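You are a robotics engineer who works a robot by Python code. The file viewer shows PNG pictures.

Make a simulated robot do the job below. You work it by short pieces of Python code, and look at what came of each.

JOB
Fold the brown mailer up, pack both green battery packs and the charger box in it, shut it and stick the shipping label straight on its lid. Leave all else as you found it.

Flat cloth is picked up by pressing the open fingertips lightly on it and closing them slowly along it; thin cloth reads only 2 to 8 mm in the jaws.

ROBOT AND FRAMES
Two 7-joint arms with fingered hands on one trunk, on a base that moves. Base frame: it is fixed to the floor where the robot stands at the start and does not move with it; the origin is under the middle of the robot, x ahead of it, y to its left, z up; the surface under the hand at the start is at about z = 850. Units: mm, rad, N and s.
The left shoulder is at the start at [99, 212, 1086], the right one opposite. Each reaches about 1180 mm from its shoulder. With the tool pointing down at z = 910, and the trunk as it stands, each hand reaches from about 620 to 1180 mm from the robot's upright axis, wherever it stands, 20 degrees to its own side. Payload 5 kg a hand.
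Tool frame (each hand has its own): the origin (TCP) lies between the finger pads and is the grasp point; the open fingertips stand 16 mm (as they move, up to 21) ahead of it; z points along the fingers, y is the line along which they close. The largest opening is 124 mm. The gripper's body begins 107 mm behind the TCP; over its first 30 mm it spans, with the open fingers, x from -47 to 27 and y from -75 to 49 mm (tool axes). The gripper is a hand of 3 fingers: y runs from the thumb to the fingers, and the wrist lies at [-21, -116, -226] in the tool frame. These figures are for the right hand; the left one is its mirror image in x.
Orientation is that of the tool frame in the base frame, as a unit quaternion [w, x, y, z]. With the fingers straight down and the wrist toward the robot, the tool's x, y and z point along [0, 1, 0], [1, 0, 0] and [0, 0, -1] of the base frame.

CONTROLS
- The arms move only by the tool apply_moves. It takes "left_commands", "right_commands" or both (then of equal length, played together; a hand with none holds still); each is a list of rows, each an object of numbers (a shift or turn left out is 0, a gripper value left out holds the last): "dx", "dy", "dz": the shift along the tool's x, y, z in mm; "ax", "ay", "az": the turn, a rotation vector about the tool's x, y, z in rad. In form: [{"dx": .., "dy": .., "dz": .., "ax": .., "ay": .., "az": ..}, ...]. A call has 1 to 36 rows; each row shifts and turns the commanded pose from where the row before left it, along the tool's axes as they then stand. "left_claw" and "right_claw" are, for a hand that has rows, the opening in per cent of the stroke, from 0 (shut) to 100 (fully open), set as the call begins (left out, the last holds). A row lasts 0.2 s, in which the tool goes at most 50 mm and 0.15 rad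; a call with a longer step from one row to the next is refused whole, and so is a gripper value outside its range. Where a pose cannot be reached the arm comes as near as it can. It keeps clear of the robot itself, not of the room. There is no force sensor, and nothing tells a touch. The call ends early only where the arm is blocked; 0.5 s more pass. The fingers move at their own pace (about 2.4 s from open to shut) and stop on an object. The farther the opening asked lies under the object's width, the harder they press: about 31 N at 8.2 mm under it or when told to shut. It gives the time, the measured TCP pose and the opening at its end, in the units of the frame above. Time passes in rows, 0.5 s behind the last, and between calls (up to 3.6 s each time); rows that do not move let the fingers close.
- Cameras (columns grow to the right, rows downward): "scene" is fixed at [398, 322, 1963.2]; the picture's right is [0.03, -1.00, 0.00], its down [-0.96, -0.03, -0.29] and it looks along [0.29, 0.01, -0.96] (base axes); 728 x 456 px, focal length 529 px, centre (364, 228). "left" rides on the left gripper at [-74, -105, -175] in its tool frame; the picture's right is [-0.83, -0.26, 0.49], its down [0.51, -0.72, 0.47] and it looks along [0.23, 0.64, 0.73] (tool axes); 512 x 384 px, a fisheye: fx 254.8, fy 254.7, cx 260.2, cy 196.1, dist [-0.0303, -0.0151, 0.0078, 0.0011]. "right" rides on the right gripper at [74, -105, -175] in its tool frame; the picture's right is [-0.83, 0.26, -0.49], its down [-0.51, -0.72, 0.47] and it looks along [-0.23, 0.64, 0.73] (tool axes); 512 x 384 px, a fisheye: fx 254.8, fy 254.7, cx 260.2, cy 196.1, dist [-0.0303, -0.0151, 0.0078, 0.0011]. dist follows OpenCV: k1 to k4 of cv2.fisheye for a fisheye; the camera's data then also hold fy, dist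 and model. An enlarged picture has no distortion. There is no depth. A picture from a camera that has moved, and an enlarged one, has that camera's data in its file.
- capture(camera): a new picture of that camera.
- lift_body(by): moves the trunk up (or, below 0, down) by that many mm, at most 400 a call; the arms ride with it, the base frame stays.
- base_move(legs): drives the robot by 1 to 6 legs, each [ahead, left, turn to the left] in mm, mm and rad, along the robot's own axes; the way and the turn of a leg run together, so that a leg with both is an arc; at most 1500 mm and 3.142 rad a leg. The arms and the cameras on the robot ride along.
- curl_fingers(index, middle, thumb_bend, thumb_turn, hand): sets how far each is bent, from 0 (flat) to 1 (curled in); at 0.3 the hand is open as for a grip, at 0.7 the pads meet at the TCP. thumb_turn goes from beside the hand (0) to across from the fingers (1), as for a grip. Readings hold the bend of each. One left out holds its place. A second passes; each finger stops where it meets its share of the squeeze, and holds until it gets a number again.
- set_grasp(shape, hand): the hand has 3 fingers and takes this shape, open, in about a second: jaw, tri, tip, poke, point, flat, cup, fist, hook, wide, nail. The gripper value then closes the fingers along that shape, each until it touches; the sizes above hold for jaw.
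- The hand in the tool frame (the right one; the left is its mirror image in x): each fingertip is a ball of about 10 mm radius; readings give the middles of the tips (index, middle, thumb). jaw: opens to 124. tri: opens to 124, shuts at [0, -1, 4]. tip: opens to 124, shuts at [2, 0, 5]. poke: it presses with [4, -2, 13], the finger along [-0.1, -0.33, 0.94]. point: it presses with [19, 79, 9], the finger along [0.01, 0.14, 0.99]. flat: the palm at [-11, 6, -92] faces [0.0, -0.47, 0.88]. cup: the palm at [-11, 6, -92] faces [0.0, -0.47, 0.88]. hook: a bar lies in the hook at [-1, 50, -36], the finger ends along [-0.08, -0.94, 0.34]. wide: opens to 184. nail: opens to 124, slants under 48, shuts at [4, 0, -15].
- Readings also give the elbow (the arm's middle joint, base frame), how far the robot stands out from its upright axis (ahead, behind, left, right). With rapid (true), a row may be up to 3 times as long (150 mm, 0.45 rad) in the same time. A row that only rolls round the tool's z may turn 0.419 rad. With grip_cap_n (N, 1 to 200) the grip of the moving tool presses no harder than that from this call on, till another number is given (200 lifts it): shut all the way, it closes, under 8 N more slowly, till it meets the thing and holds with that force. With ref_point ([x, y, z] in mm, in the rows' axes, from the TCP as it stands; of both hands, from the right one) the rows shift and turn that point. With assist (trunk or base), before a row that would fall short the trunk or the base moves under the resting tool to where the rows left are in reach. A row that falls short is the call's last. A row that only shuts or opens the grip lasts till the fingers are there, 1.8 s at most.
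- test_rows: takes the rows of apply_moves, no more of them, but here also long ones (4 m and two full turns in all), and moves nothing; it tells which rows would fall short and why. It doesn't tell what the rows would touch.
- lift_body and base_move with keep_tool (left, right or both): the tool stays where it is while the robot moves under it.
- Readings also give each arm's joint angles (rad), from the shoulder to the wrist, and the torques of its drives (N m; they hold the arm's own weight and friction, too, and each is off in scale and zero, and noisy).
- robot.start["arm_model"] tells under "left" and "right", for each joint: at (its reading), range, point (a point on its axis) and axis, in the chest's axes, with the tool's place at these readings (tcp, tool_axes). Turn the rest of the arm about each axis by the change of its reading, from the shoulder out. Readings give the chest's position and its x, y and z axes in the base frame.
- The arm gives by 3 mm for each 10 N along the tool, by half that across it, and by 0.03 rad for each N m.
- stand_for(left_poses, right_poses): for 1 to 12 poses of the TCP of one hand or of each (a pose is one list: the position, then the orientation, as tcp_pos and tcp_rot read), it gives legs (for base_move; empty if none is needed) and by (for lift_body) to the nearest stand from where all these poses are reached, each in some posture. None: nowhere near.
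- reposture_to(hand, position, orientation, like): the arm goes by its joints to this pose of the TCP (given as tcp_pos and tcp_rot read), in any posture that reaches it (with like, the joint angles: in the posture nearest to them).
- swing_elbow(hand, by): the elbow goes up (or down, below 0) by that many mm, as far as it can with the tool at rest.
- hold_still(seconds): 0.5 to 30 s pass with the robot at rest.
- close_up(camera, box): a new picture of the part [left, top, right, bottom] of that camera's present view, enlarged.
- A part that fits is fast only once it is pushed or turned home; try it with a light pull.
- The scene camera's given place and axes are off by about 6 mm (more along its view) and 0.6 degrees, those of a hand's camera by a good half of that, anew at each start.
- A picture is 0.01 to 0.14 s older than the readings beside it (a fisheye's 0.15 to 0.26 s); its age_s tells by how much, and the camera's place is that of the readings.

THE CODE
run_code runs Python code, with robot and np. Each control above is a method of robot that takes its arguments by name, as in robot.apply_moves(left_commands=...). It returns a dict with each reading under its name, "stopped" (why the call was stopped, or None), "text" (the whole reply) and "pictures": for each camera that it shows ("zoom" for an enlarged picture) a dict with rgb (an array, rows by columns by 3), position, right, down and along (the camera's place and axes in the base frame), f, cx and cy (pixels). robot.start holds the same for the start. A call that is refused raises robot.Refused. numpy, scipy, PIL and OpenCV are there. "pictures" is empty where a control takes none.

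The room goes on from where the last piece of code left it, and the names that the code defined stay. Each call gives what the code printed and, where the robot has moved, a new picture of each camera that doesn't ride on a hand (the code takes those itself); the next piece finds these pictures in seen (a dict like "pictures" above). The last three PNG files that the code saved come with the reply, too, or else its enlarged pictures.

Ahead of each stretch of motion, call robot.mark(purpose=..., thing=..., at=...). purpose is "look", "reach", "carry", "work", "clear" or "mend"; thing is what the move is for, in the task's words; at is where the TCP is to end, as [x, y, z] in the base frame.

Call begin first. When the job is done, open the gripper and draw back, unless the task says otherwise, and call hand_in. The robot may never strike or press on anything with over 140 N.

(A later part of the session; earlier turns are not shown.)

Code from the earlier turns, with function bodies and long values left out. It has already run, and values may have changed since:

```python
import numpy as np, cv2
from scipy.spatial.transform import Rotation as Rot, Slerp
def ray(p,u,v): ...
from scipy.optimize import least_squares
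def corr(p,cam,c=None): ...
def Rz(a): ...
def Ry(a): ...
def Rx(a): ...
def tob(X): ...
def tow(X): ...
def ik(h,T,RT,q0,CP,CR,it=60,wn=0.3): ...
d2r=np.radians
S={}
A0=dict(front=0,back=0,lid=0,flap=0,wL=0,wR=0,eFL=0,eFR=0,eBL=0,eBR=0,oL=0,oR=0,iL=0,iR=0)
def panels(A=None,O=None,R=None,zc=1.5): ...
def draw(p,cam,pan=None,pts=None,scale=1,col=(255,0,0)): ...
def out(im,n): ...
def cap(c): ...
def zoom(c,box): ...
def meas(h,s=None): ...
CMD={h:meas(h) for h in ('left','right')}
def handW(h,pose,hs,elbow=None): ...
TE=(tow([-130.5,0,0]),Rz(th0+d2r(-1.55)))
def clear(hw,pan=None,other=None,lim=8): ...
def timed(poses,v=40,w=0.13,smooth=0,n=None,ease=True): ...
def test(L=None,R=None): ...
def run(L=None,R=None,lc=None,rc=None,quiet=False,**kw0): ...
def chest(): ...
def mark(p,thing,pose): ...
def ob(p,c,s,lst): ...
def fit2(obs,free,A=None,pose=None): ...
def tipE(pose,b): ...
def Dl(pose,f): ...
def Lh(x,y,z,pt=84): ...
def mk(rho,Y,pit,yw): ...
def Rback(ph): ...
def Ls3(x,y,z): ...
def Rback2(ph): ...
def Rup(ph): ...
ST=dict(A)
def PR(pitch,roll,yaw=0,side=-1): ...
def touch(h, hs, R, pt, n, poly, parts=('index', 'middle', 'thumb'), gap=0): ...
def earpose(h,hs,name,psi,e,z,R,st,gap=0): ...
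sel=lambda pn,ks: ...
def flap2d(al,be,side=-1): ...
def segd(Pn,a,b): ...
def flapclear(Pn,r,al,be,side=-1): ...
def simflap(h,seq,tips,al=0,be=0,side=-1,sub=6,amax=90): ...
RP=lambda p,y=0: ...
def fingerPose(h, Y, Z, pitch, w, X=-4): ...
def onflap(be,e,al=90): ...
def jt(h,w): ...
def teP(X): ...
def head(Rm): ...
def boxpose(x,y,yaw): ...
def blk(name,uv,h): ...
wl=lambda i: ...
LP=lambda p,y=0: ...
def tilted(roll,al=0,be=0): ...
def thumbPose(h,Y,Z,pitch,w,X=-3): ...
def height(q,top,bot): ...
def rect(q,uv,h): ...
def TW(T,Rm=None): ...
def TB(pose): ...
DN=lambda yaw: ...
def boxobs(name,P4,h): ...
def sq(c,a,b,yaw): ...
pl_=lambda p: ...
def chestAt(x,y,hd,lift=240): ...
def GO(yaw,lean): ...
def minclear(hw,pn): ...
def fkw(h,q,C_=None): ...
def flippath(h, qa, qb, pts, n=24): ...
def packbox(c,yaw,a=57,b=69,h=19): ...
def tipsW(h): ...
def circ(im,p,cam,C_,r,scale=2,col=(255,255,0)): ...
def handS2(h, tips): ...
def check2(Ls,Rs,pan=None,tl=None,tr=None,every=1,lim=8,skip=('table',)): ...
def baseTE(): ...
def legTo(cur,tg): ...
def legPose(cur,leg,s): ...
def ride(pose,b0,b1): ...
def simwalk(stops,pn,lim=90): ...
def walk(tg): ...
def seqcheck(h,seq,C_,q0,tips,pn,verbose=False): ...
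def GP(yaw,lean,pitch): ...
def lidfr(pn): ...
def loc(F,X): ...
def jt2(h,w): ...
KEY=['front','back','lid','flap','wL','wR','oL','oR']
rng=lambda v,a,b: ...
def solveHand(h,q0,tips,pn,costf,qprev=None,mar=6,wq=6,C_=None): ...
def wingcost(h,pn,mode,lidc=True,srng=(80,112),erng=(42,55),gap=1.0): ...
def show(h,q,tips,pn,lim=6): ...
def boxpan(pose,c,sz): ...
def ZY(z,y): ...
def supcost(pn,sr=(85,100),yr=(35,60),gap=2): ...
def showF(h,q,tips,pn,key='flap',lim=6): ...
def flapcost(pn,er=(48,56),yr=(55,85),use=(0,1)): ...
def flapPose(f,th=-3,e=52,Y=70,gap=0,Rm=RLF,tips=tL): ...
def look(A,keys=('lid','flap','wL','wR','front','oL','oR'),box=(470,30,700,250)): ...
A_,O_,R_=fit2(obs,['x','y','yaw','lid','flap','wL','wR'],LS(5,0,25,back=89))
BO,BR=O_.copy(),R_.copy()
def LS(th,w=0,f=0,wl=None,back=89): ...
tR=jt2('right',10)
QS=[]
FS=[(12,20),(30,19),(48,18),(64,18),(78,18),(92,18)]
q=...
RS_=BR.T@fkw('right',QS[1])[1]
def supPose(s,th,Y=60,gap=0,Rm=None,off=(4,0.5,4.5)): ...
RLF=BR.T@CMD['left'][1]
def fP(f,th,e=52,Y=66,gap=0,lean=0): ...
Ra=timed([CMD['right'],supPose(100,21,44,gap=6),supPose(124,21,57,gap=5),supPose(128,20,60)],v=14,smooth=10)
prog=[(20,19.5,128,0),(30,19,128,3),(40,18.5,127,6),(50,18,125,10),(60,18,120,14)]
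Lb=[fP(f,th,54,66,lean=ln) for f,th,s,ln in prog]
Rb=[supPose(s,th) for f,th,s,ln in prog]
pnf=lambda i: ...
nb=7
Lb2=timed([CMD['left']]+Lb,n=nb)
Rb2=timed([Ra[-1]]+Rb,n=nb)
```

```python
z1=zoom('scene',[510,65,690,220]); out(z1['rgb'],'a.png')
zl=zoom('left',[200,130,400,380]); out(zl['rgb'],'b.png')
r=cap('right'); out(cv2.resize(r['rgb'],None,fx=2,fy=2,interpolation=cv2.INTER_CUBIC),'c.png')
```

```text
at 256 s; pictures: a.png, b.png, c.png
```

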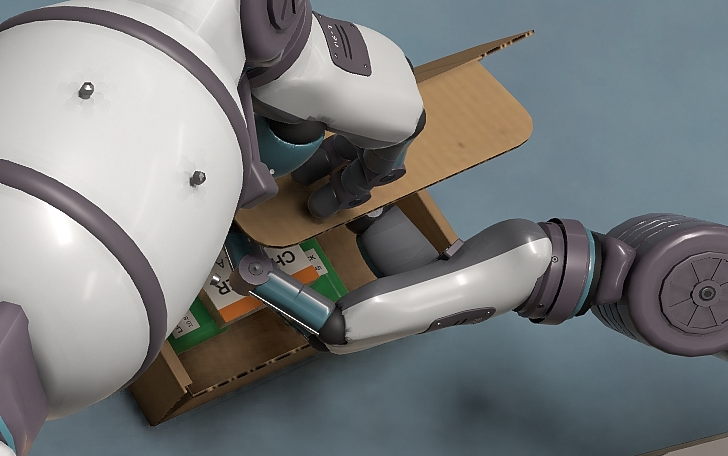

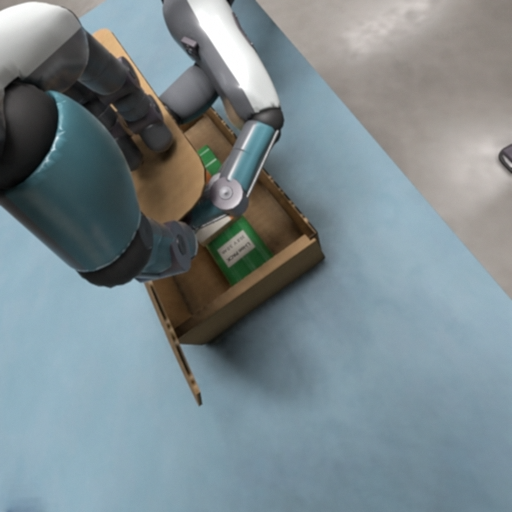

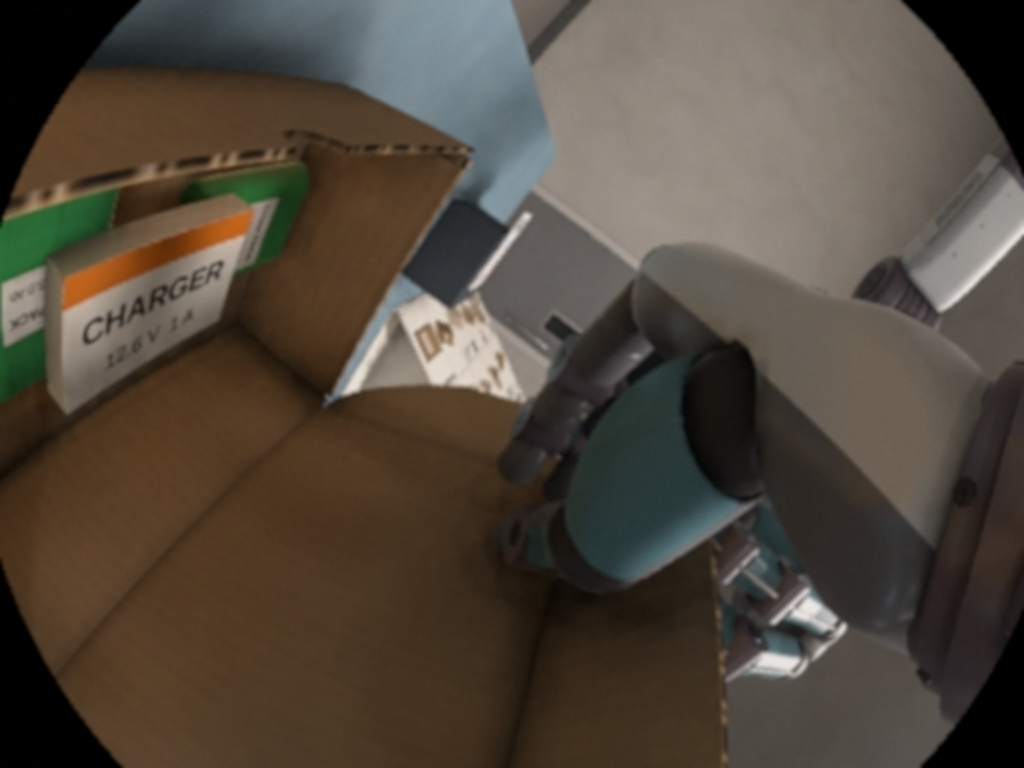

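```python
def fit3(obs,edges,free,A=None,pose=None):
    base=dict(x=0,y=0,z=0,yaw=0,pitch=0,roll=0); base.update(A0); base.update(A or {}); base.update(pose or {})
    def build(v):
        d=dict(base); d.update(zip(free,v))
        return d,BO+BR@np.array([d['x'],d['y'],d['z']]),BR@Rz(d2r(d['yaw']))@Ry(d2r(d['pitch']))@Rx(d2r(d['roll']))
    ro=[(corr(p,c)['position'],ray(corr(p,c),u,vv),n,i) for p,c,n,i,u,vv in obs]; re=[(corr(p,c)['position'],ray(corr(p,c),u,vv),n,i) for p,c,n,i,u,vv in edges]
    def res(v,sp=False):
        d,o,r=build(v); pn=panels({k:d[k] for k in A0},o,r)
        e=[np.cross(pn[n][i]-c,dd) for c,dd,n,i in ro]; g=[]
        for c,dd,n,i in re:
            a,b=pn[n][i],pn[n][(i+1)%len(pn[n])]; m=np.cross(b-a,dd); g.append((a-c)@m/np.linalg.norm(m))
        if sp: return np.linalg.norm(np.array(e).reshape(-1,3),axis=1).round(1),np.round(g,1)
        return np.r_[np.array(e).ravel(),g,(v-np.array([base[k] for k in free]))*0.03]
    s=least_squares(res,[base[k] for k in free],loss='soft_l1')
    d,o,r=build(s.x); print({k:round(float(d[k]),1) for k in free},'res',*res(s.x,True))
    return {k:d[k] for k in A0},o,r
obs=ob(z1,'scene',1,[('bottom',3,152,426),('front',2,190,396),('wR',5,534,32),('flap',0,480,62)])+ob(zl,'left',1,[('front',2,318,235),('bottom',3,324,257),('bottom',2,207,343),('wL',5,200,404),('oL',2,180,343)])+ob(r,'right',2,[('front',2,470,149),('bottom',3,345,85),('lid',1,326,404)])
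ed=ob(z1,'scene',1,[('flap',4,400,196),('flap',4,480,162),('flap',4,320,232)])+ob(r,'right',2,[('flap',4,715,560),('flap',4,727,740),('flap',0,550,600),('flap',0,512,760),('front',1,60,190)][:4])
A_,O_,R_=fit3(obs,ed,['x','y','yaw','lid','flap','wL','wR'],LS(18,0,58))
A2,O2,R2_=fit3(obs,ed,['x','y','z','yaw','pitch','roll','lid','flap','wL','wR'],LS(18,0,58))
def look2(A,O,Rm,keys=('lid','flap','wL','wR','front','oL','oR'),box=(470,30,700,250)):
    pl=sel(panels(A,O,Rm),list(keys)); z=zoom('scene',box); out(draw(z,'scene',pl),'z.png')
    r=cap('right'); l=cap('left'); out(np.hstack([draw(l,'left',pl,scale=1.5),draw(r,'right',pl,scale=1.5)]),'lr.png')
    F=lidfr(panels(A,O,Rm))
    for h in ('left','right'):
        T_,R3=meas(h); tp=np.array(S[h+'_fingertips'])@R3.T+T_; print(h,*[f'{k}:{loc(F[k],tp).round(0).tolist()}' for k in ('lid','flap','w'+h[0].upper())])
    return z,l,r
_=look2(A_,O_,R_)
```

```text
{'x': 22.7, 'y': 8.8, 'yaw': 7.0, 'lid': 23.7, 'flap': 53.0, 'wL': 1.3, 'wR': 1.2} res [0.9 2.6 0.3 3.6 1.1 1.9 5.1 3.2 8.1 2.6 2.7 0.7] [-0.7  0.  -0.2  0.9  0.3 -1.3  0.1]
{'x': 22.1, 'y': 7.4, 'z': -0.1, 'yaw': 6.9, 'pitch': 0.5, 'roll': -1.0, 'lid': 24.2, 'flap': 52.5, 'wL': -0.1, 'wR': 1.3} res [1.3 2.5 0.2 4.5 1.1 1.4 4.1 0.8 7.2 1.7 1.8 3.4] [-0.7  0.1 -0.3  0.4  0.6 -0.   0.1]
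left lid:[[194.0, 59.0, -43.0], [184.0, 56.0, -21.0], [188.0, 125.0, -22.0]] flap:[[62.0, 59.0, 11.0], [39.0, 56.0, 16.0], [42.0, 125.0, 19.0]] wL:[[194.0, -49.0, -44.0], [184.0, -52.0, -22.0], [188.0, 16.0, -21.0]]
right lid:[[120.0, 77.0, -30.0], [141.0, 81.0, -20.0], [130.0, 49.0, -16.0]] flap:[[7.0, 77.0, -40.0], [12.0, 81.0, -18.0], [2.0, 49.0, -24.0]] wR:[[120.0, -185.0, -34.0], [141.0, -190.0, -24.0], [130.0, -157.0, -19.0]]
at 256 s; pictures: z.png, lr.png
```

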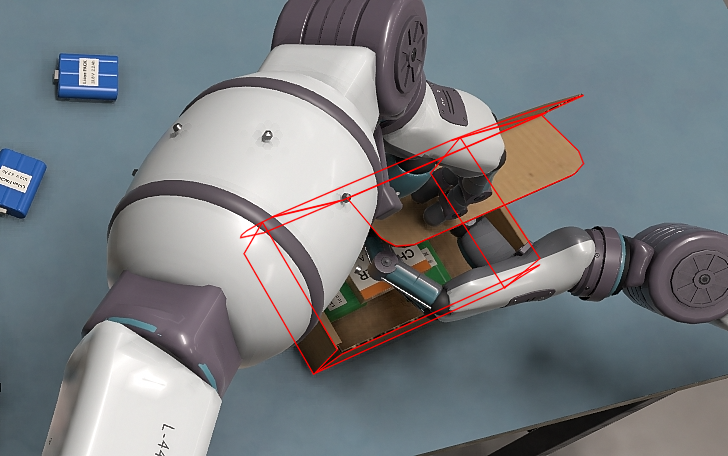

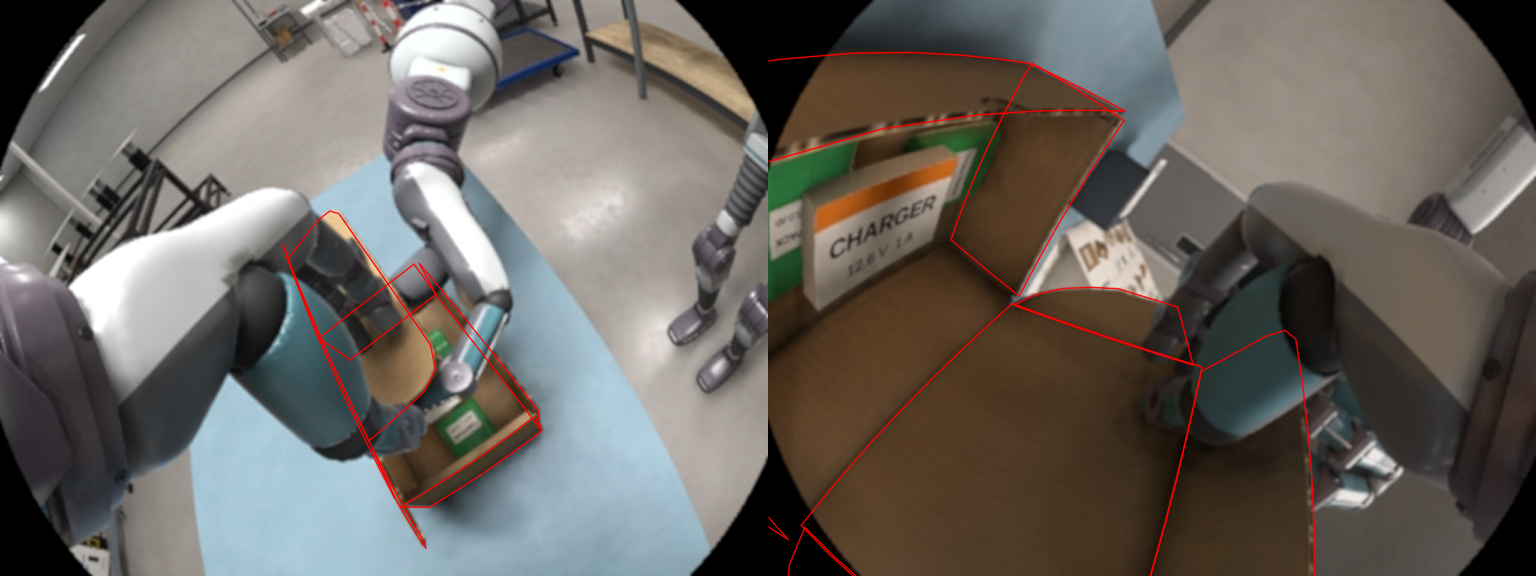

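```python
BO,BR=O_.copy(),R_.copy(); ST.update(A_); print(teP(BO).round(1),head(BR)-head(TE[1]))
RLF=BR.T@CMD['left'][1]; RS_=BR.T@CMD['right'][1]; tL=np.array(S['left_fingertips'])
def fP(f,th,e=52,Y=60,gap=0,lean=0,j=None):
    F=lidfr(panels(LS(th,0,f)))['flap']; Rw=BR@Ry(d2r(-lean))@RLF; tp=tL[:2]@Rw.T; jj=(tp@F[3]).argmin()
    T_=F[0]+F[1]*e+F[2]*Y+F[3]*(11.5+gap)-tp[1]; T_=T_+F[3]*((tp[1]-tp[jj])@F[3])
    return T_+BR@np.array([2,0,-3]),Rw
print(tob(CMD['left'][0]).round(0),tob(fP(53,22.7,39,56)[0]).round(0),tob(CMD['right'][0]).round(0),tob(supPose(130,22.7,49,gap=4)[0]).round(0))
prog=[(60,23,125,0,3),(68,23.5,116,2,3),(76,24,105,5,5),(84,24,95,8,14)]
Lb=[fP(f,th,41,56,lean=ln) for f,th,s,ln,g in prog]; Rb=[supPose(s,th,49,gap=g) for f,th,s,ln,g in prog]
zR=CMD['right'][1][:,2]
for k,(f,d) in enumerate([(88,35),(92,75),(98,115),(104,150),(108,170)]):
    prog.append((f,24,0,0,0)); Lb.append(fP(f,24,42,56,lean=10+2*k)); Rb.append((Rb[3][0]-zR*d+BR@np.array([0,-0.1*d,0]),Rb[3][1]))
for p,p2 in zip(Lb,Rb): print(tob(p[0]).round(0),tob(p2[0]).round(0))
pnf=lambda i:sel(panels(LS(prog[i][1],0,prog[i][0])),KEY)
check2(Lb,Rb,pnf,lim=14)
```

```text
[209.5 -16.2   0. ] 10.17901278498255
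[-18.  91. 244.] [-18.  91. 244.] [ 10.  63. 192.] [ 10.  62. 195.]
[-24.  91. 237.] [ 12.  62. 191.]
[-28.  91. 228.] [ 15.  62. 182.]
[-30.  91. 221.] [ 17.  62. 170.]
[-31.  91. 215.] [ 13.  62. 158.]
[-32.  91. 211.] [-20.  47. 159.]
[-31.  91. 208.] [-58.  30. 160.]
[-30.  91. 203.] [-96.  13. 161.]
[-29.  91. 198.] [-129.   -2.  162.]
[-28.  91. 195.] [-148.  -11.  163.]
0 L 0/0.75 index-flap:1 index_tip-flap:-3 middle-flap:3 middle_tip-flap:-1 thumb_tip-flap:13 HANDS index_tip-middle:13 | R 0/0.74 index_tip-lid:10 middle-lid:5 middle_tip-lid:1 thumb-lid:-2 thumb_tip-lid:-4 middle-flap:1 middle_tip-flap:1 thumb-flap:4 thumb_tip-flap:9
1 L 0/0.87 index-flap:2 index_tip-flap:-2 middle-flap:1 middle_tip-flap:-3 thumb_tip-flap:12 HANDS index_tip-middle:12 | R 0/0.75 index_tip-lid:10 middle-lid:5 middle_tip-lid:0 thumb-lid:-2 thumb_tip-lid:-4 middle-flap:4 middle_tip-flap:8 thumb-flap:4
2 L 0/0.87 index-flap:4 index_tip-flap:-0 middle-flap:1 middle_tip-flap:-3 thumb_tip-flap:12 HANDS index_tip-middle:15 | R 0/0.77 index_tip-lid:12 middle-lid:7 middle_tip-lid:2 thumb-lid:-0 thumb_tip-lid:-2 middle-flap:4 thumb-flap:5
3 L 0/0.86 index-flap:5 index_tip-flap:2 middle-flap:0 middle_tip-flap:-3 thumb_tip-flap:12 HANDS index_tip-middle:20 | R 0/0.78 middle_tip-lid:11 thumb-lid:9 thumb_tip-lid:7 middle-flap:8 thumb-flap:7
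4 L 0/0.84 index-flap:6 index_tip-flap:3 middle-flap:0 middle_tip-flap:-4 thumb_tip-flap:12 HANDS index_tip-middle:10 | R 0/0.69 middle-flap:2 middle_tip-flap:13 thumb-flap:3
5 L 0/0.81 index-flap:7 index_tip-flap:3 middle-flap:0 middle_tip-flap:-4 thumb_tip-flap:12 HANDS index_tip-middle_tip:10 | R 0/0.60 middle-flap:8 middle_tip-flap:4 thumb-flap:7 thumb_tip-flap:7
6 L 0/0.79 index-flap:8 index_tip-flap:5 middle-flap:0 middle_tip-flap:-4 thumb_tip-flap:12 HANDS index-middle_tip:39 | R 0/0.52 
7 L 0/0.77 index-flap:10 index_tip-flap:6 middle-flap:0 middle_tip-flap:-4 thumb_tip-flap:12 | R 0/0.45 
8 L 0/0.75 index-flap:11 index_tip-flap:7 middle-flap:-0 middle_tip-flap:-4 thumb_tip-flap:12 | R 0/0.41
at 256 s; pictures: none, as the robot has not moved
```

```python
def wingPinch(h,w,th,el=48,lead=0,s=106,e=50,back=0,O=None,Rm=None,spin=0):
    k='wR' if h=='right' else 'wL'; F=lidfr(panels(LS(th,w,54),O,Rm))[k]; o,sd,ed,nd=F
    z=-(ed*np.cos(d2r(el))+sd*np.sin(d2r(el))); Rw=ZY(z,-nd)
    Rw=Rot.from_rotvec(sd*d2r(lead)*(-1 if h=='right' else 1)).as_matrix()@Rw
    return o+sd*s+ed*e-Rw@np.array([0,0,4.+back]),Rw
WS=[(0,12,10),(20,12,12),(40,12,10),(60,12,5),(80,13,0),(98,16,0),(98,28,0),(98,42,0)]
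def trial(C_,el=48,verbose=True):
    for h,q0 in (('right',[1.5,0.7,-1.3,1.15,-0.7,1.37,1.0]),('left',[1.5,0.7,-1.3,1.15,2.4,-1.37,-2.1])):
        q=np.array(q0)
        for i,(w,th,ld) in enumerate(WS):
            p=wingPinch(h,w,th,el,ld); q,e,m,elb=ik(h,*p,q,*C_,it=60 if i==0 else 20,wn=0.2)
            pnx=sel(panels(LS(th,w,54)),[k for k in KEY if k!='w'+h[0].upper()])
            if verbose: print(h[0],w,th,tob(p[0]).round(0),'e %.0f m %.2f'%(e,m),q.round(2),clear(handW(h,p,handS2(h,jt2(h,3)),elb),pnx,None,22))
print([k for k in S if 'stand' in k],[S[k] for k in S if 'stand' in k])
trial(chest()); print()
trial(chestAt(-480,-100,8))
```

```text
['stands out'] [[826.0, 260.0, 579.0, 589.0]]
r 0 12 [  55. -162.  185.] e 0 m 0.16 [ 1.74  0.39 -1.49  0.64 -0.92  1.85 -0.03] 
r 20 12 [  38. -158.  182.] e 0 m 0.54 [ 1.64  0.64 -1.38  1.07 -0.86  1.47  0.35] 
r 40 12 [  22. -149.  178.] e 0 m 0.87 [ 1.54  0.78 -1.3   1.36 -0.91  1.13  0.64] 
r 60 12 [  11. -135.  176.] e 0 m 0.95 [ 1.47  0.86 -1.27  1.56 -1.04  0.84  0.92] 
r 80 13 [   3. -118.  173.] e 0 m 0.77 [ 1.45  0.92 -1.32  1.74 -1.31  0.54  1.33] 
r 98 16 [  -2. -102.  169.] e 0 m 0.62 [ 1.14  0.85 -1.    1.9  -2.16  0.54  2.12] middle-flap:14
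r 98 28 [ -19. -102.  151.] e 0 m 0.57 [ 0.73  0.7  -0.6   1.94 -2.21  0.51  1.75] middle-flap:14
r 98 42 [ -33. -102.  125.] e 0 m 0.61 [ 0.56  0.64 -0.53  1.9  -1.95  0.24  1.22] middle-flap:14
l 0 12 [ 55. 162. 185.] e 0 m 0.34 [ 1.34  0.64 -0.82  1.28  1.86 -1.67 -2.55] 
l 20 12 [ 38. 158. 182.] e 0 m 0.67 [ 1.16  0.75 -0.71  1.57  1.77 -1.33 -2.21] 
l 40 12 [ 22. 149. 178.] e 0 m 0.74 [ 1.04  0.81 -0.68  1.78  1.59 -1.05 -1.86] 
l 60 12 [ 11. 135. 176.] e 0 m 0.59 [ 1.    0.84 -0.73  1.92  1.29 -0.85 -1.45] 
l 80 13 [  3. 118. 173.] e 0 m 0.49 [ 0.95  0.79 -0.75  2.02  0.82 -0.82 -0.96] 
l 98 16 [ -2. 102. 169.] e 0 m 0.42 [ 0.84  0.63 -0.7   2.09  0.29 -0.97 -0.57] middle-flap:14
l 98 28 [-19. 102. 151.] e 0 m 0.40 [ 0.69  0.62 -0.7   2.12 -0.02 -0.8  -0.54] middle-flap:14
l 98 42 [-33. 102. 125.] e 0 m 0.45 [ 0.49  0.54 -0.63  2.07 -0.44 -0.53 -0.48] middle-flap:14

r 0 12 [  55. -162.  185.] e 0 m 0.42 [ 1.66  0.73 -1.42  1.25 -0.91  1.59  0.3 ] 
r 20 12 [  38. -158.  182.] e 0 m 0.78 [ 1.54  0.9  -1.32  1.52 -0.92  1.22  0.59] 
r 40 12 [  22. -149.  178.] e 0 m 0.78 [ 1.43  1.   -1.26  1.73 -1.04  0.9   0.88] 
r 60 12 [  11. -135.  176.] e 0 m 0.62 [ 1.39  1.05 -1.27  1.9  -1.28  0.63  1.26] 
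r 80 13 [   3. -118.  173.] e 0 m 0.48 [ 1.27  1.05 -1.19  2.04 -1.89  0.5   1.93] 
r 98 16 [  -2. -102.  169.] e 0 m 0.36 [ 0.71  0.72 -0.56  2.15 -2.5   0.84  2.23] middle-flap:14
r 98 28 [ -19. -102.  151.] e 0 m 0.33 [ 0.38  0.41 -0.25  2.18 -2.51  0.78  1.72] middle-flap:14
r 98 42 [ -33. -102.  125.] e 0 m 0.39 [ 0.21  0.29 -0.17  2.13 -2.27  0.51  1.18] middle-flap:14
l 0 12 [ 55. 162. 185.] e 0 m 0.28 [ 1.33  0.66 -0.86  1.35  1.9  -1.73 -2.61] 
l 20 12 [ 38. 158. 182.] e 0 m 0.60 [ 1.15  0.76 -0.73  1.62  1.84 -1.4  -2.29] 
l 40 12 [ 22. 149. 178.] e 0 m 0.69 [ 1.01  0.82 -0.66  1.82  1.69 -1.12 -1.98] 
l 60 12 [ 11. 135. 176.] e 0 m 0.54 [ 0.95  0.86 -0.69  1.97  1.44 -0.89 -1.62] 
l 80 13 [  3. 118. 173.] e 0 m 0.42 [ 0.9   0.85 -0.74  2.09  1.   -0.78 -1.14] 
l 98 16 [ -2. 102. 169.] e 0 m 0.33 [ 0.77  0.71 -0.68  2.19  0.44 -0.9  -0.69] middle-flap:14
l 98 28 [-19. 102. 151.] e 0 m 0.30 [ 0.6   0.7  -0.66  2.21  0.13 -0.69 -0.67] middle-flap:14
l 98 42 [-33. 102. 125.] e 0 m 0.36 [ 0.38  0.61 -0.58  2.15 -0.23 -0.39 -0.66] middle-flap:14
at 256 s; pictures: none, as the robot has not moved
```

```python
Lb=[fP(f,th,41,56,lean=ln) for f,th,ln in [(57,23,0),(63,23,1),(70,23.5,2),(76,24,4),(80,24,6),(83,24,8),(86,24,10),(90,24,12),(96,24,14),(102,24,16),(106,24,17),(108,24,18)]]
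r3=supPose(93,24,49,gap=16)
Rb=[supPose(s,th,49,gap=g) for s,th,g in [(127,23,3),(121,23,3),(112,23.5,4),(102,24,7)]]+[r3]+[(r3[0]-zR*d+BR@np.array([0,-dy,dz]),r3[1]) for d,dy,dz in [(30,3,0),(68,8,0),(105,18,0),(130,40,3),(140,70,8),(143,90,12),(144,98,14)]]
fs=[57,63,70,76,80,83,86,90,96,102,106,108]
check2(Lb,Rb,lambda i:sel(panels(LS(24 if i>1 else 23,0,fs[i])),KEY),lim=9)
mark('work','mailer lid flap',Lb[-1]); run(Lb,Rb)
z,l,r=look2(LS(24,0,106),BO,BR)
```

```text
0 L 0/0.74 index-flap:1 index_tip-flap:-3 middle-flap:4 middle_tip-flap:0 HANDS index_tip-middle:14 | R 0/0.73 middle-lid:5 middle_tip-lid:1 thumb-lid:-2 thumb_tip-lid:-4 middle-flap:-0 middle_tip-flap:-1 thumb-flap:3 thumb_tip-flap:7
1 L 0/0.85 index-flap:1 index_tip-flap:-3 middle-flap:2 middle_tip-flap:-2 HANDS index_tip-middle:13 | R 0/0.75 middle-lid:5 middle_tip-lid:1 thumb-lid:-2 thumb_tip-lid:-4 middle-flap:3 middle_tip-flap:4 thumb-flap:5
2 L 0/0.83 index-flap:3 index_tip-flap:-0 middle-flap:1 middle_tip-flap:-2 HANDS index_tip-middle:14 | R 0/0.76 middle-lid:5 middle_tip-lid:0 thumb-lid:-2 thumb_tip-lid:-4 middle-flap:4 thumb-flap:5
3 L 0/0.82 index-flap:4 index_tip-flap:0 middle-flap:1 middle_tip-flap:-3 HANDS index_tip-middle:18 | R 0/0.78 middle-lid:9 middle_tip-lid:4 thumb-lid:2 thumb_tip-lid:0 middle-flap:8 thumb-flap:8
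4 L 0/0.81 index-flap:5 index_tip-flap:1 middle-flap:0 middle_tip-flap:-3 HANDS index_tip-middle:25 | R 0/0.78 
5 L 0/0.81 index-flap:5 index_tip-flap:1 middle-flap:0 middle_tip-flap:-3 HANDS index_tip-middle:18 | R 0/0.70 
6 L 0/0.81 index-flap:5 index_tip-flap:2 middle-flap:0 middle_tip-flap:-4 HANDS index_tip-middle_tip:16 | R 0/0.62 middle_tip-flap:8
7 L 0/0.81 index-flap:6 index_tip-flap:3 middle-flap:0 middle_tip-flap:-4 HANDS index-middle_tip:40 | R 0/0.54 
8 L 0/0.79 index-flap:8 index_tip-flap:4 middle-flap:0 middle_tip-flap:-4 | R 0/0.50 
9 L 0/0.77 index_tip-flap:6 middle-flap:0 middle_tip-flap:-4 | R 0/0.49 
10 L 0/0.76 index_tip-flap:7 middle-flap:-0 middle_tip-flap:-4 | R 0/0.50 
11 L 0/0.76 index_tip-flap:7 middle-flap:-0 middle_tip-flap:-4 | R 0/0.50 
["left joints allow a turn about the tool's z of: [2.618, -0.349]", "right joints allow a turn about the tool's z of: [2.443, -0.349]"]
left tcp [-30.2  92.5 199.8] err [-3.1  1.   3.8] [-0.5 -0.2  0.2] w 46.5 bend [0.55, 0.55, 0.54, 1.0]
   tips [[-43.2, 62.7, 189.9], [-20.9, 57.0, 196.4], [-23.8, 125.8, 199.5]] 
   q [2.087, 0.752, -1.974, 1.768, 1.883, -0.691, -0.798] tq [40.38, -1.54, 21.68, -2.51, 0.42, 0.29, 0.54]
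right tcp [-129.2  -83.1  171.5] err [-5.   0.2 -1.7] [ 0.1  0.1 -0.1] w 9.6 bend [0.66, 0.66, 0.66, 1.0]
   tips [[-130.1, -68.6, 162.1], [-129.3, -64.5, 185.0], [-119.9, -96.8, 174.2]] 
   q [0.754, 1.018, -0.803, 2.011, -0.831, 0.405, 0.134] tq [20.34, 24.66, 17.14, 11.58, 0.68, -1.44, 0.46]
left lid:[[151.0, 63.0, -66.0], [148.0, 57.0, -43.0], [152.0, 126.0, -44.0]] flap:[[63.0, 63.0, 21.0], [41.0, 57.0, 12.0], [42.0, 126.0, 16.0]] wL:[[151.0, -46.0, -66.0], [148.0, -52.0, -43.0], [152.0, 17.0, -44.0]]
right lid:[[161.0, -69.0, -157.0], [181.0, -65.0, -147.0], [168.0, -97.0, -142.0]] flap:[[147.0, -69.0, 56.0], [132.0, -65.0, 73.0], [131.0, -97.0, 58.0]] wR:[[161.0, -40.0, -157.0], [181.0, -44.0, -147.0], [168.0, -12.0, -142.0]]
at 260 s; pictures: scene, z.png, lr.png
```

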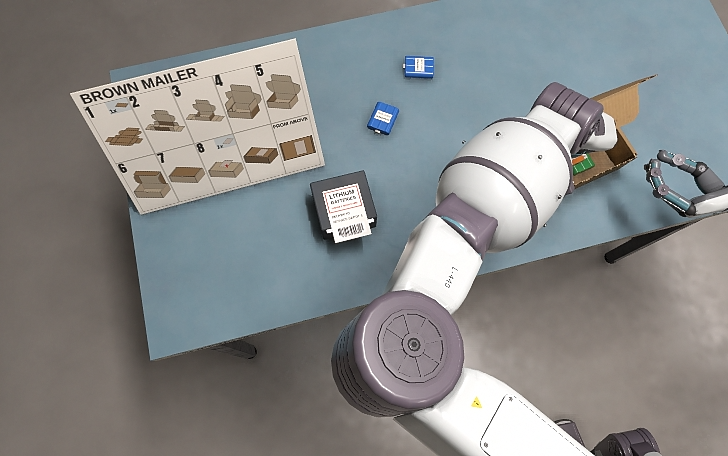

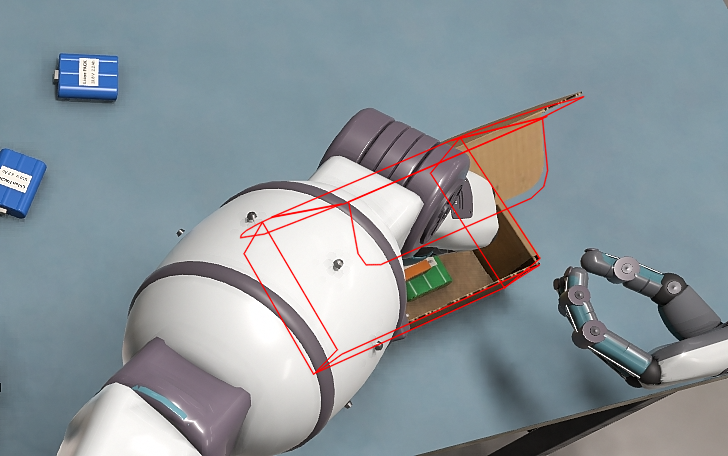

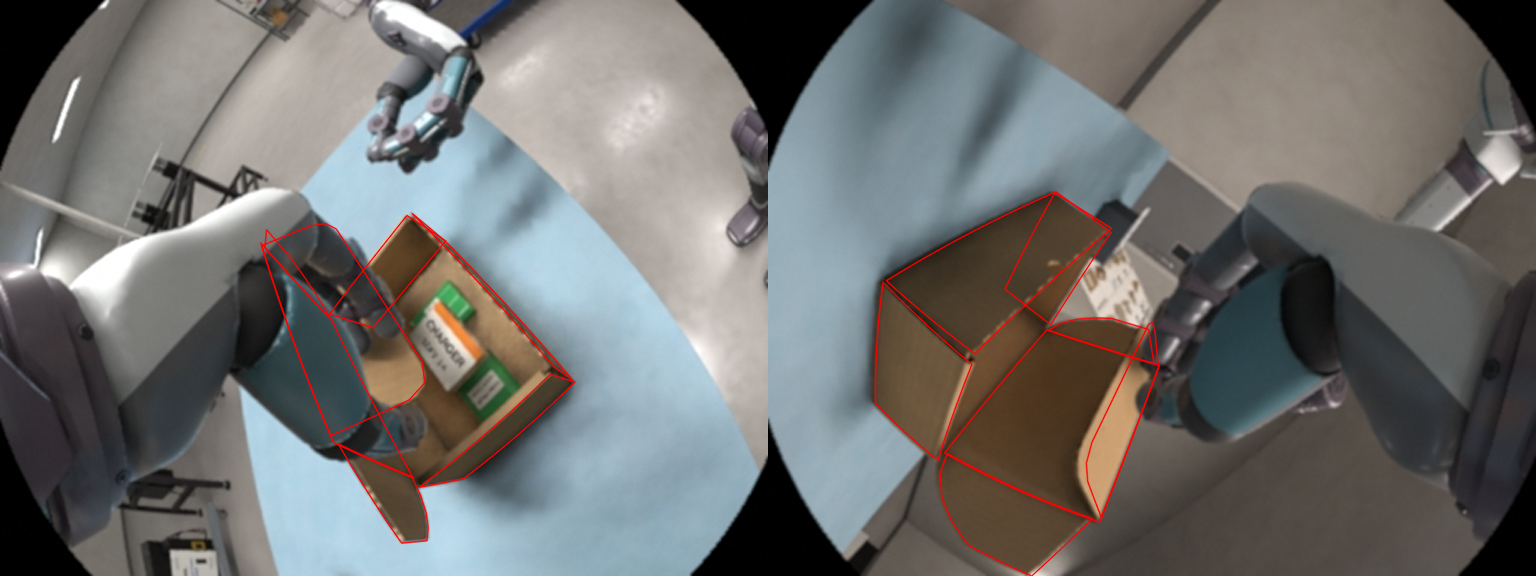

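```python
pL=wingPinch('left',0,13,50,6,back=62); pR=wingPinch('right',0,13,50,6,back=62)
print(tob(pL[0]).round(0),tob(pR[0]).round(0))
def mixR(Ra,Rb,t): return Ra@Rot.from_rotvec(Rot.from_matrix(Ra.T@Rb).as_rotvec()*t).as_matrix()
c=CMD['left']; cr=CMD['right']
Lp=[c,(tow([-32,94,235]),c[1]),(tow([-18,112,272]),mixR(c[1],pL[1],0.12)),(tow([15,190,272]),mixR(c[1],pL[1],0.6)),pL]
Rp=[cr,(tow([-60,-195,215]),mixR(cr[1],pR[1],0.5)),(tow([20,-215,236]),mixR(cr[1],pR[1],0.92)),pR]
Ls=timed(Lp,v=24,w=0.13,smooth=30); Rs=timed(Rp,n=len(Ls),smooth=40); print(len(Ls))
pnx=sel(panels(LS(13,0,56)),KEY)
check2(Ls,Rs,pnx,tl=jt2('left',36),tr=jt2('right',36),lim=22)
test(Ls,Rs)
```

```text
[ 39. 201. 231.] [  39. -201.  231.]
15
0 L 0/0.75 index-flap:19 middle-flap:-3 thumb-flap:22 | R 0/0.54 
1 L 0/0.75 index-flap:15 middle-flap:-7 middle_tip-flap:8 thumb-flap:17 thumb_tip-flap:18 | R 0/0.59 
2 L 0/0.75 index-flap:7 index_tip-flap:7 middle-flap:-8 middle_tip-flap:-10 thumb-flap:21 thumb_tip-flap:17 | R 0/0.65 
3 L 0/0.78 index-flap:8 index_tip-flap:5 middle-flap:10 middle_tip-flap:7 | R 0/0.72 
4 L 0/0.80 index-flap:14 index_tip-flap:11 middle-flap:17 middle_tip-flap:14 | R 0/0.80 
5 L 0/0.81 index-flap:19 index_tip-flap:18 middle-flap:19 middle_tip-flap:17 | R 0/0.88 
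6 L 0/0.74  | R 0/0.76 
7 L 0/0.68  | R 0/0.65 
8 L 0/0.60  | R 0/0.54 
9 L 0/0.54  | R 0/0.44 
10 L 0/0.47  | R 0/0.34 
11 L 0/0.41  | R 0/0.25 
12 L 0/0.35  | R 0/0.16 
13 L 0/0.30  | R 0/0.10 
14 L 0/0.28  | R 0/0.07 
every row is in reach
left fingertips at the last pose, as now bent (base frame): [[828.0, 66.0, 1065.0], [834.0, 48.0, 1081.0], [884.0, 95.0, 1088.0]]
right fingertips at the last pose, as now bent (base frame): [[1022.0, -291.0, 1066.0], [1013.0, -276.0, 1081.0], [1047.0, -276.0, 1079.0]]
at 260 s; pictures: scene
```

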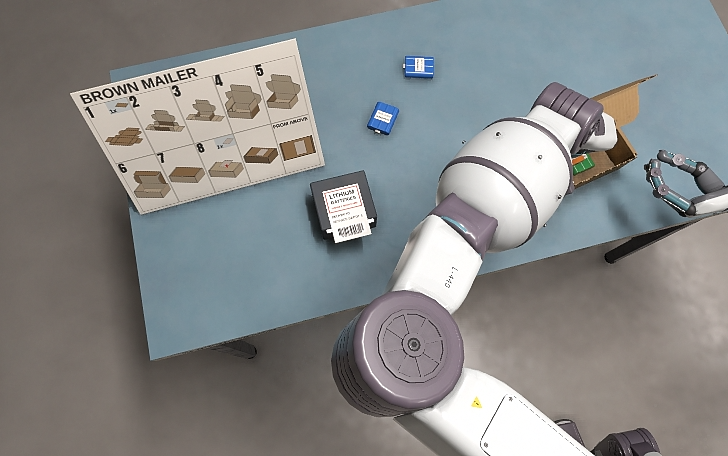

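```python
pL=wingPinch('left',0,14,50,0,back=56); pR=wingPinch('right',0,14,50,0,back=56)
Lp=[c,(tow([-32,94,235]),c[1]),(tow([-18,112,275]),mixR(c[1],pL[1],0.12)),(tow([15,190,272]),mixR(c[1],pL[1],0.6)),pL]
Rp=[cr,(tow([-60,-195,215]),mixR(cr[1],pR[1],0.5)),(tow([20,-212,236]),mixR(cr[1],pR[1],0.92)),pR]
Ls=timed(Lp,v=24,w=0.13,smooth=30); Rs=timed(Rp,n=len(Ls),smooth=40); print(len(Ls))
check2(Ls[-5:],Rs[-5:],pnx,tl=jt2('left',36),tr=jt2('right',36),lim=22)
mark('reach','mailer lid wings',pL); run(Ls,Rs,lc=38/1.24,rc=38/1.24)
z,l,r=look2(LS(13,0,56),BO,BR)
```

```text
15
0 L 0/0.58  | R 0/0.25 
1 L 0/0.54  | R 0/0.18 
2 L 0/0.43  | R 0/0.10 
3 L 0/0.35  | R 0/0.04 
4 L 0/0.29  | R 0/0.01 
["left joints allow a turn about the tool's z of: [0.349, -2.967]", "right joints allow a turn about the tool's z of: [3.491, -3.142]"]
left tcp [ 40.6 200.3 227. ] err [-1.   2.8  0.6] [-0.2 -0.4  0.2] w 37.4 bend [0.58, 0.58, 0.58, 1.0]
   tips [[15.6, 203.5, 210.2], [11.2, 184.6, 226.2], [70.5, 198.1, 231.6]] 
   q [1.834, 0.794, -1.597, 1.306, 2.297, -1.517, -2.793] tq [45.41, 2.75, 23.67, 0.25, 1.64, -0.32, 0.5]
right tcp [  37.6 -199.1  224. ] err [-4.  -1.6 -2.4] [-0.2  0.   0. ] w 36.1 bend [0.58, 0.58, 0.58, 1.0]
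   tips [[12.7, -202.6, 208.4], [9.1, -183.6, 223.3], [66.9, -196.1, 227.4]] 
   q [1.761, 0.407, -1.37, 0.656, -1.133, 2.007, -0.127] tq [41.19, -0.91, 11.65, 3.22, 0.84, 0.16, 0.52]
left lid:[[142.0, 203.0, -32.0], [159.0, 185.0, -32.0], [150.0, 198.0, 27.0]] flap:[[23.0, 203.0, -23.0], [33.0, 185.0, -9.0], [-21.0, 198.0, 17.0]] wL:[[142.0, 94.0, -32.0], [159.0, 76.0, -32.0], [150.0, 89.0, 27.0]]
right lid:[[141.0, -203.0, -35.0], [156.0, -184.0, -35.0], [147.0, -196.0, 22.0]] flap:[[25.0, -203.0, -25.0], [34.0, -184.0, -13.0], [-19.0, -196.0, 12.0]] wR:[[141.0, 94.0, -35.0], [156.0, 75.0, -35.0], [147.0, 87.0, 22.0]]
at 264 s; pictures: scene, z.png, lr.png
```

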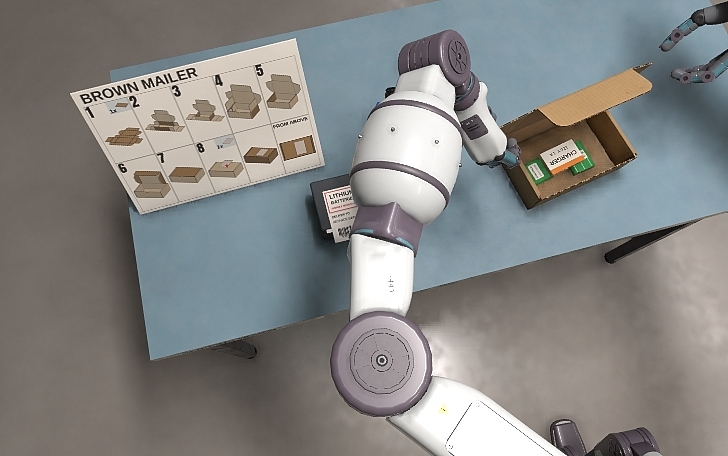

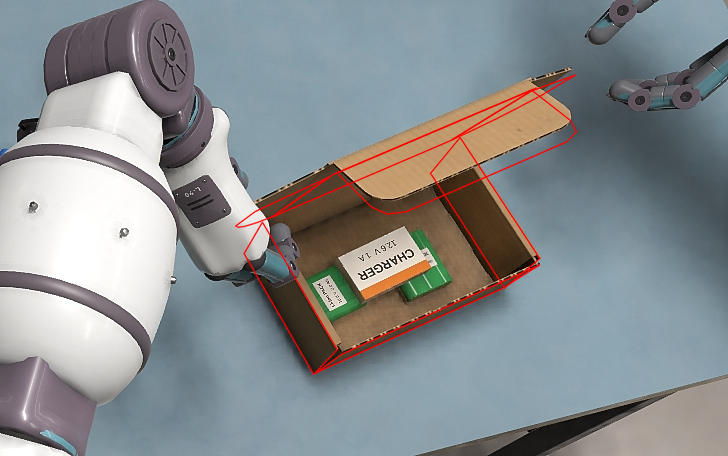

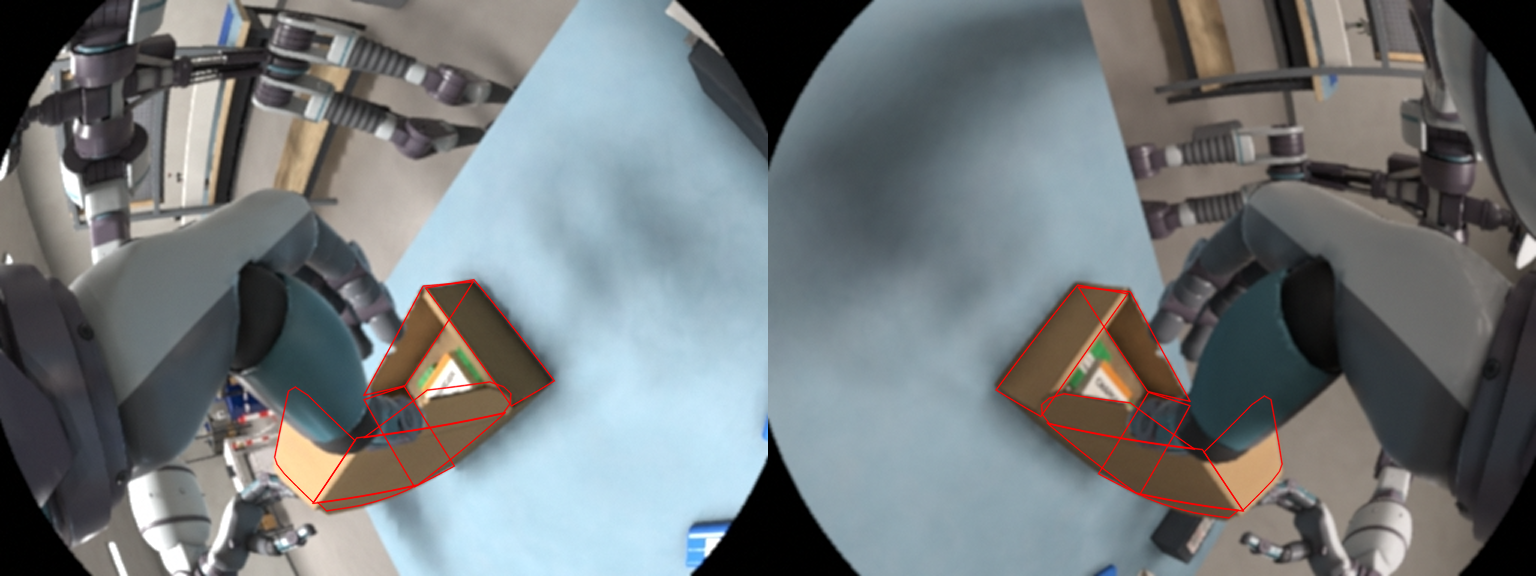

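```python
z1=zoom('scene',[490,55,670,220]); out(z1['rgb'],'a.png')
zl=zoom('left',[170,170,380,360]); out(zl['rgb'],'b.png')
zr=zoom('right',[140,170,350,360]); out(zr['rgb'],'c.png')
```

```text
at 264 s; pictures: a.png, b.png, c.png
```

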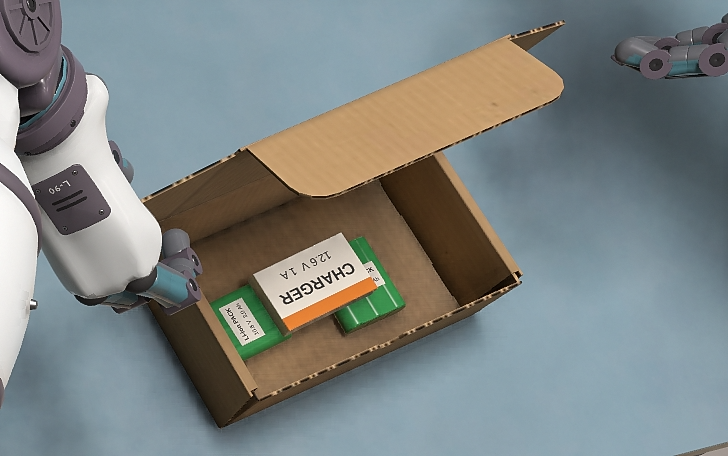

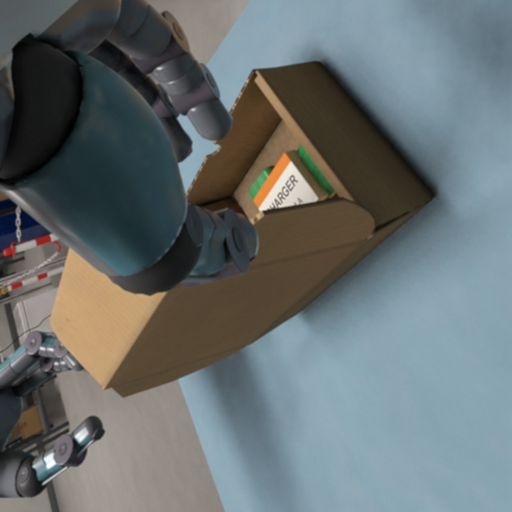

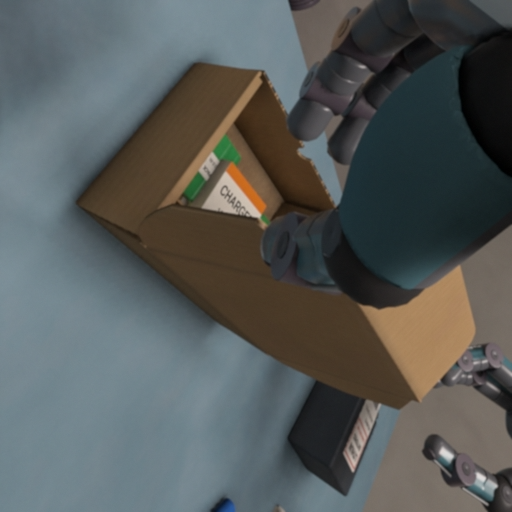

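```python
obs=ob(z1,'scene',1,[('bottom',3,219,427),('bottom',0,473,314),('front',2,258,399),('front',3,521,282),('wR',5,565,22),('flap',0,510,39),('flap',1,246,149)])+ob(zl,'left',1,[('bottom',3,320,62),('bottom',2,437,196),('front',2,255,70),('wR',5,123,396),('flap',0,105,388),('wL',4,337,198)])+ob(zr,'right',1,[('bottom',0,197,63),('bottom',1,77,203),('front',3,262,71),('wL',5,399,408),('flap',1,418,401),('wR',4,175,206)])
ed=ob(z1,'scene',1,[('flap',4,400,169),('flap',4,480,133),('flap',4,340,194),('wL',5,160,192),('wL',5,210,168)])+ob(zl,'left',1,[('wL',4,280,209)])+ob(zr,'right',1,[('wR',4,240,216)])
A_,O_,R_=fit3(obs,ed,['x','y','yaw','lid','flap','wL','wR','front'],LS(11,0,50))
z,l,r=look2(A_,O_,R_)
```

```text
{'x': -0.0, 'y': -1.7, 'yaw': -0.5, 'lid': 10.5, 'flap': 56.0, 'wL': 2.5, 'wR': 0.5, 'front': 86.5} res [1.  2.2 0.4 0.8 2.5 1.2 1.7 1.4 2.4 0.7 2.3 2.  2.7 1.6 1.6 2.9 0.8 1.2 1.6] [ 0.5 -0.9  0.2 -1.3  0.2 -0.  -2.2]
left lid:[[140.0, 205.0, -42.0], [157.0, 186.0, -43.0], [152.0, 200.0, 16.0]] flap:[[30.0, 205.0, -30.0], [41.0, 186.0, -17.0], [-11.0, 200.0, 12.0]] wL:[[140.0, 98.0, -38.0], [157.0, 79.0, -40.0], [152.0, 91.0, 20.0]]
right lid:[[138.0, -201.0, -42.0], [154.0, -182.0, -43.0], [148.0, -194.0, 15.0]] flap:[[29.0, -201.0, -31.0], [39.0, -182.0, -19.0], [-12.0, -194.0, 8.0]] wR:[[138.0, 92.0, -41.0], [154.0, 73.0, -42.0], [148.0, 85.0, 16.0]]
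at 264 s; pictures: z.png, lr.png
```

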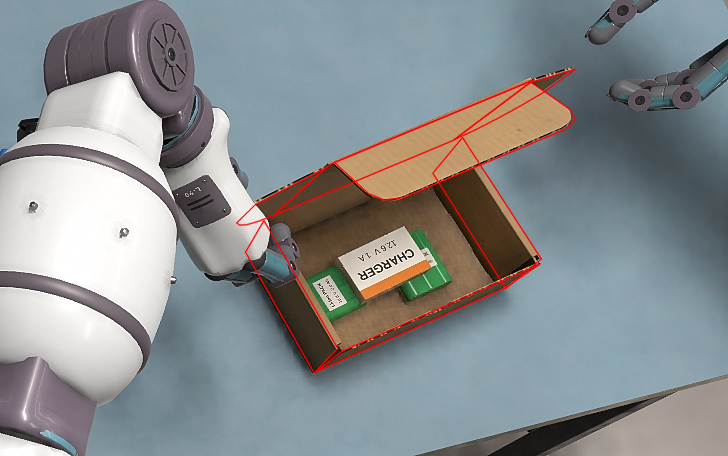

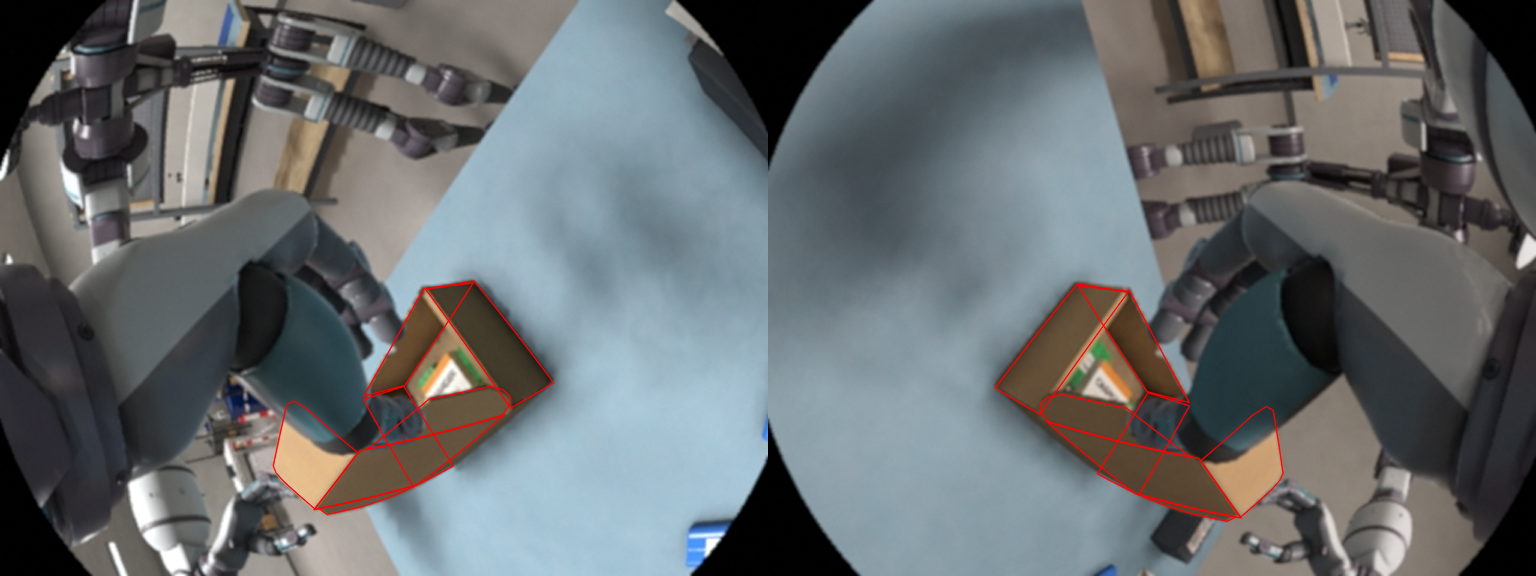

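```python
BO,BR=O_.copy(),R_.copy(); ST.update(A_)
for el_ in (44,50,56,62):
    for ld in (0,-5):
        o=[]
        for h in ('left','right'):
            p=wingPinch(h,1,9.5,el_,ld); q,e,m,elb=ik(h,*p,S[h+'_joint angles'],*chest(),it=30,wn=0.1); o+=[round(e),round(m,2),q[4:].round(2)]
        print(el_,ld,*o)
```

```text
44 0 0 0.23 [ 2.06 -1.73 -2.78] 63 0.0 [-1.06  2.01 -0.39]
44 -5 0 0.15 [ 2.05 -1.8  -2.85] 80 0.0 [-1.11  2.01 -0.48]
50 0 0 0.28 [ 2.03 -1.72 -2.7 ] 28 0.0 [-1.06  2.01 -0.26]
50 -5 0 0.21 [ 2.02 -1.79 -2.78] 62 0.0 [-1.13  2.01 -0.41]
56 0 0 0.28 [ 2.   -1.73 -2.63] 0 0.0 [-1.12  2.01 -0.12]
56 -5 0 0.21 [ 1.99 -1.79 -2.71] 28 0.0 [-1.12  2.01 -0.27]
62 0 0 0.27 [ 1.97 -1.74 -2.56] 0 0.04 [-1.15  1.97 -0.03]
62 -5 0 0.21 [ 1.96 -1.8  -2.64] 2 0.0 [-1.18  2.01 -0.14]
at 264 s; pictures: none, as the robot has not moved
```

```python
def errof(h): return meas(h)[0]-CMD[h][0]
sq_={}
for h in ('left','right'):
    w0=ST['w'+h[0].upper()]
    p=wingPinch(h,w0,9.5,52,12); p1=wingPinch(h,w0,9.5,52,9,back=32); er=errof(h)
    sq_[h]=timed([CMD[h],(p1[0]-er,p1[1]),(p[0]-er,p[1])],n=5,smooth=15)
pnx=sel(panels(ST),KEY)
check2(sq_['left'],sq_['right'],pnx,lim=16); test(sq_['left'],sq_['right'])
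```

```text
0 L 0/0.29  | R 0/0.01 
1 L 0/0.39  | R 0/0.03 
2 L 0/0.44  | R 0/0.07 
3 L 0/0.45 middle_tip-wL:14 | R 0/0.11 index-wR:16 index_tip-wR:14 middle-wR:13 middle_tip-wR:10
4 L 0/0.44 middle-wL:16 middle_tip-wL:13 | R 0/0.13 index-wR:15 index_tip-wR:13 middle-wR:11 middle_tip-wR:9
every row is in reach
left fingertips at the last pose, as now bent (base frame): [[871.0, 34.0, 1023.0], [881.0, 17.0, 1039.0], [918.0, 66.0, 1039.0]]
right fingertips at the last pose, as now bent (base frame): [[1012.0, -248.0, 1023.0], [1005.0, -230.0, 1038.0], [1064.0, -230.0, 1038.0]]
at 264 s; pictures: scene
```

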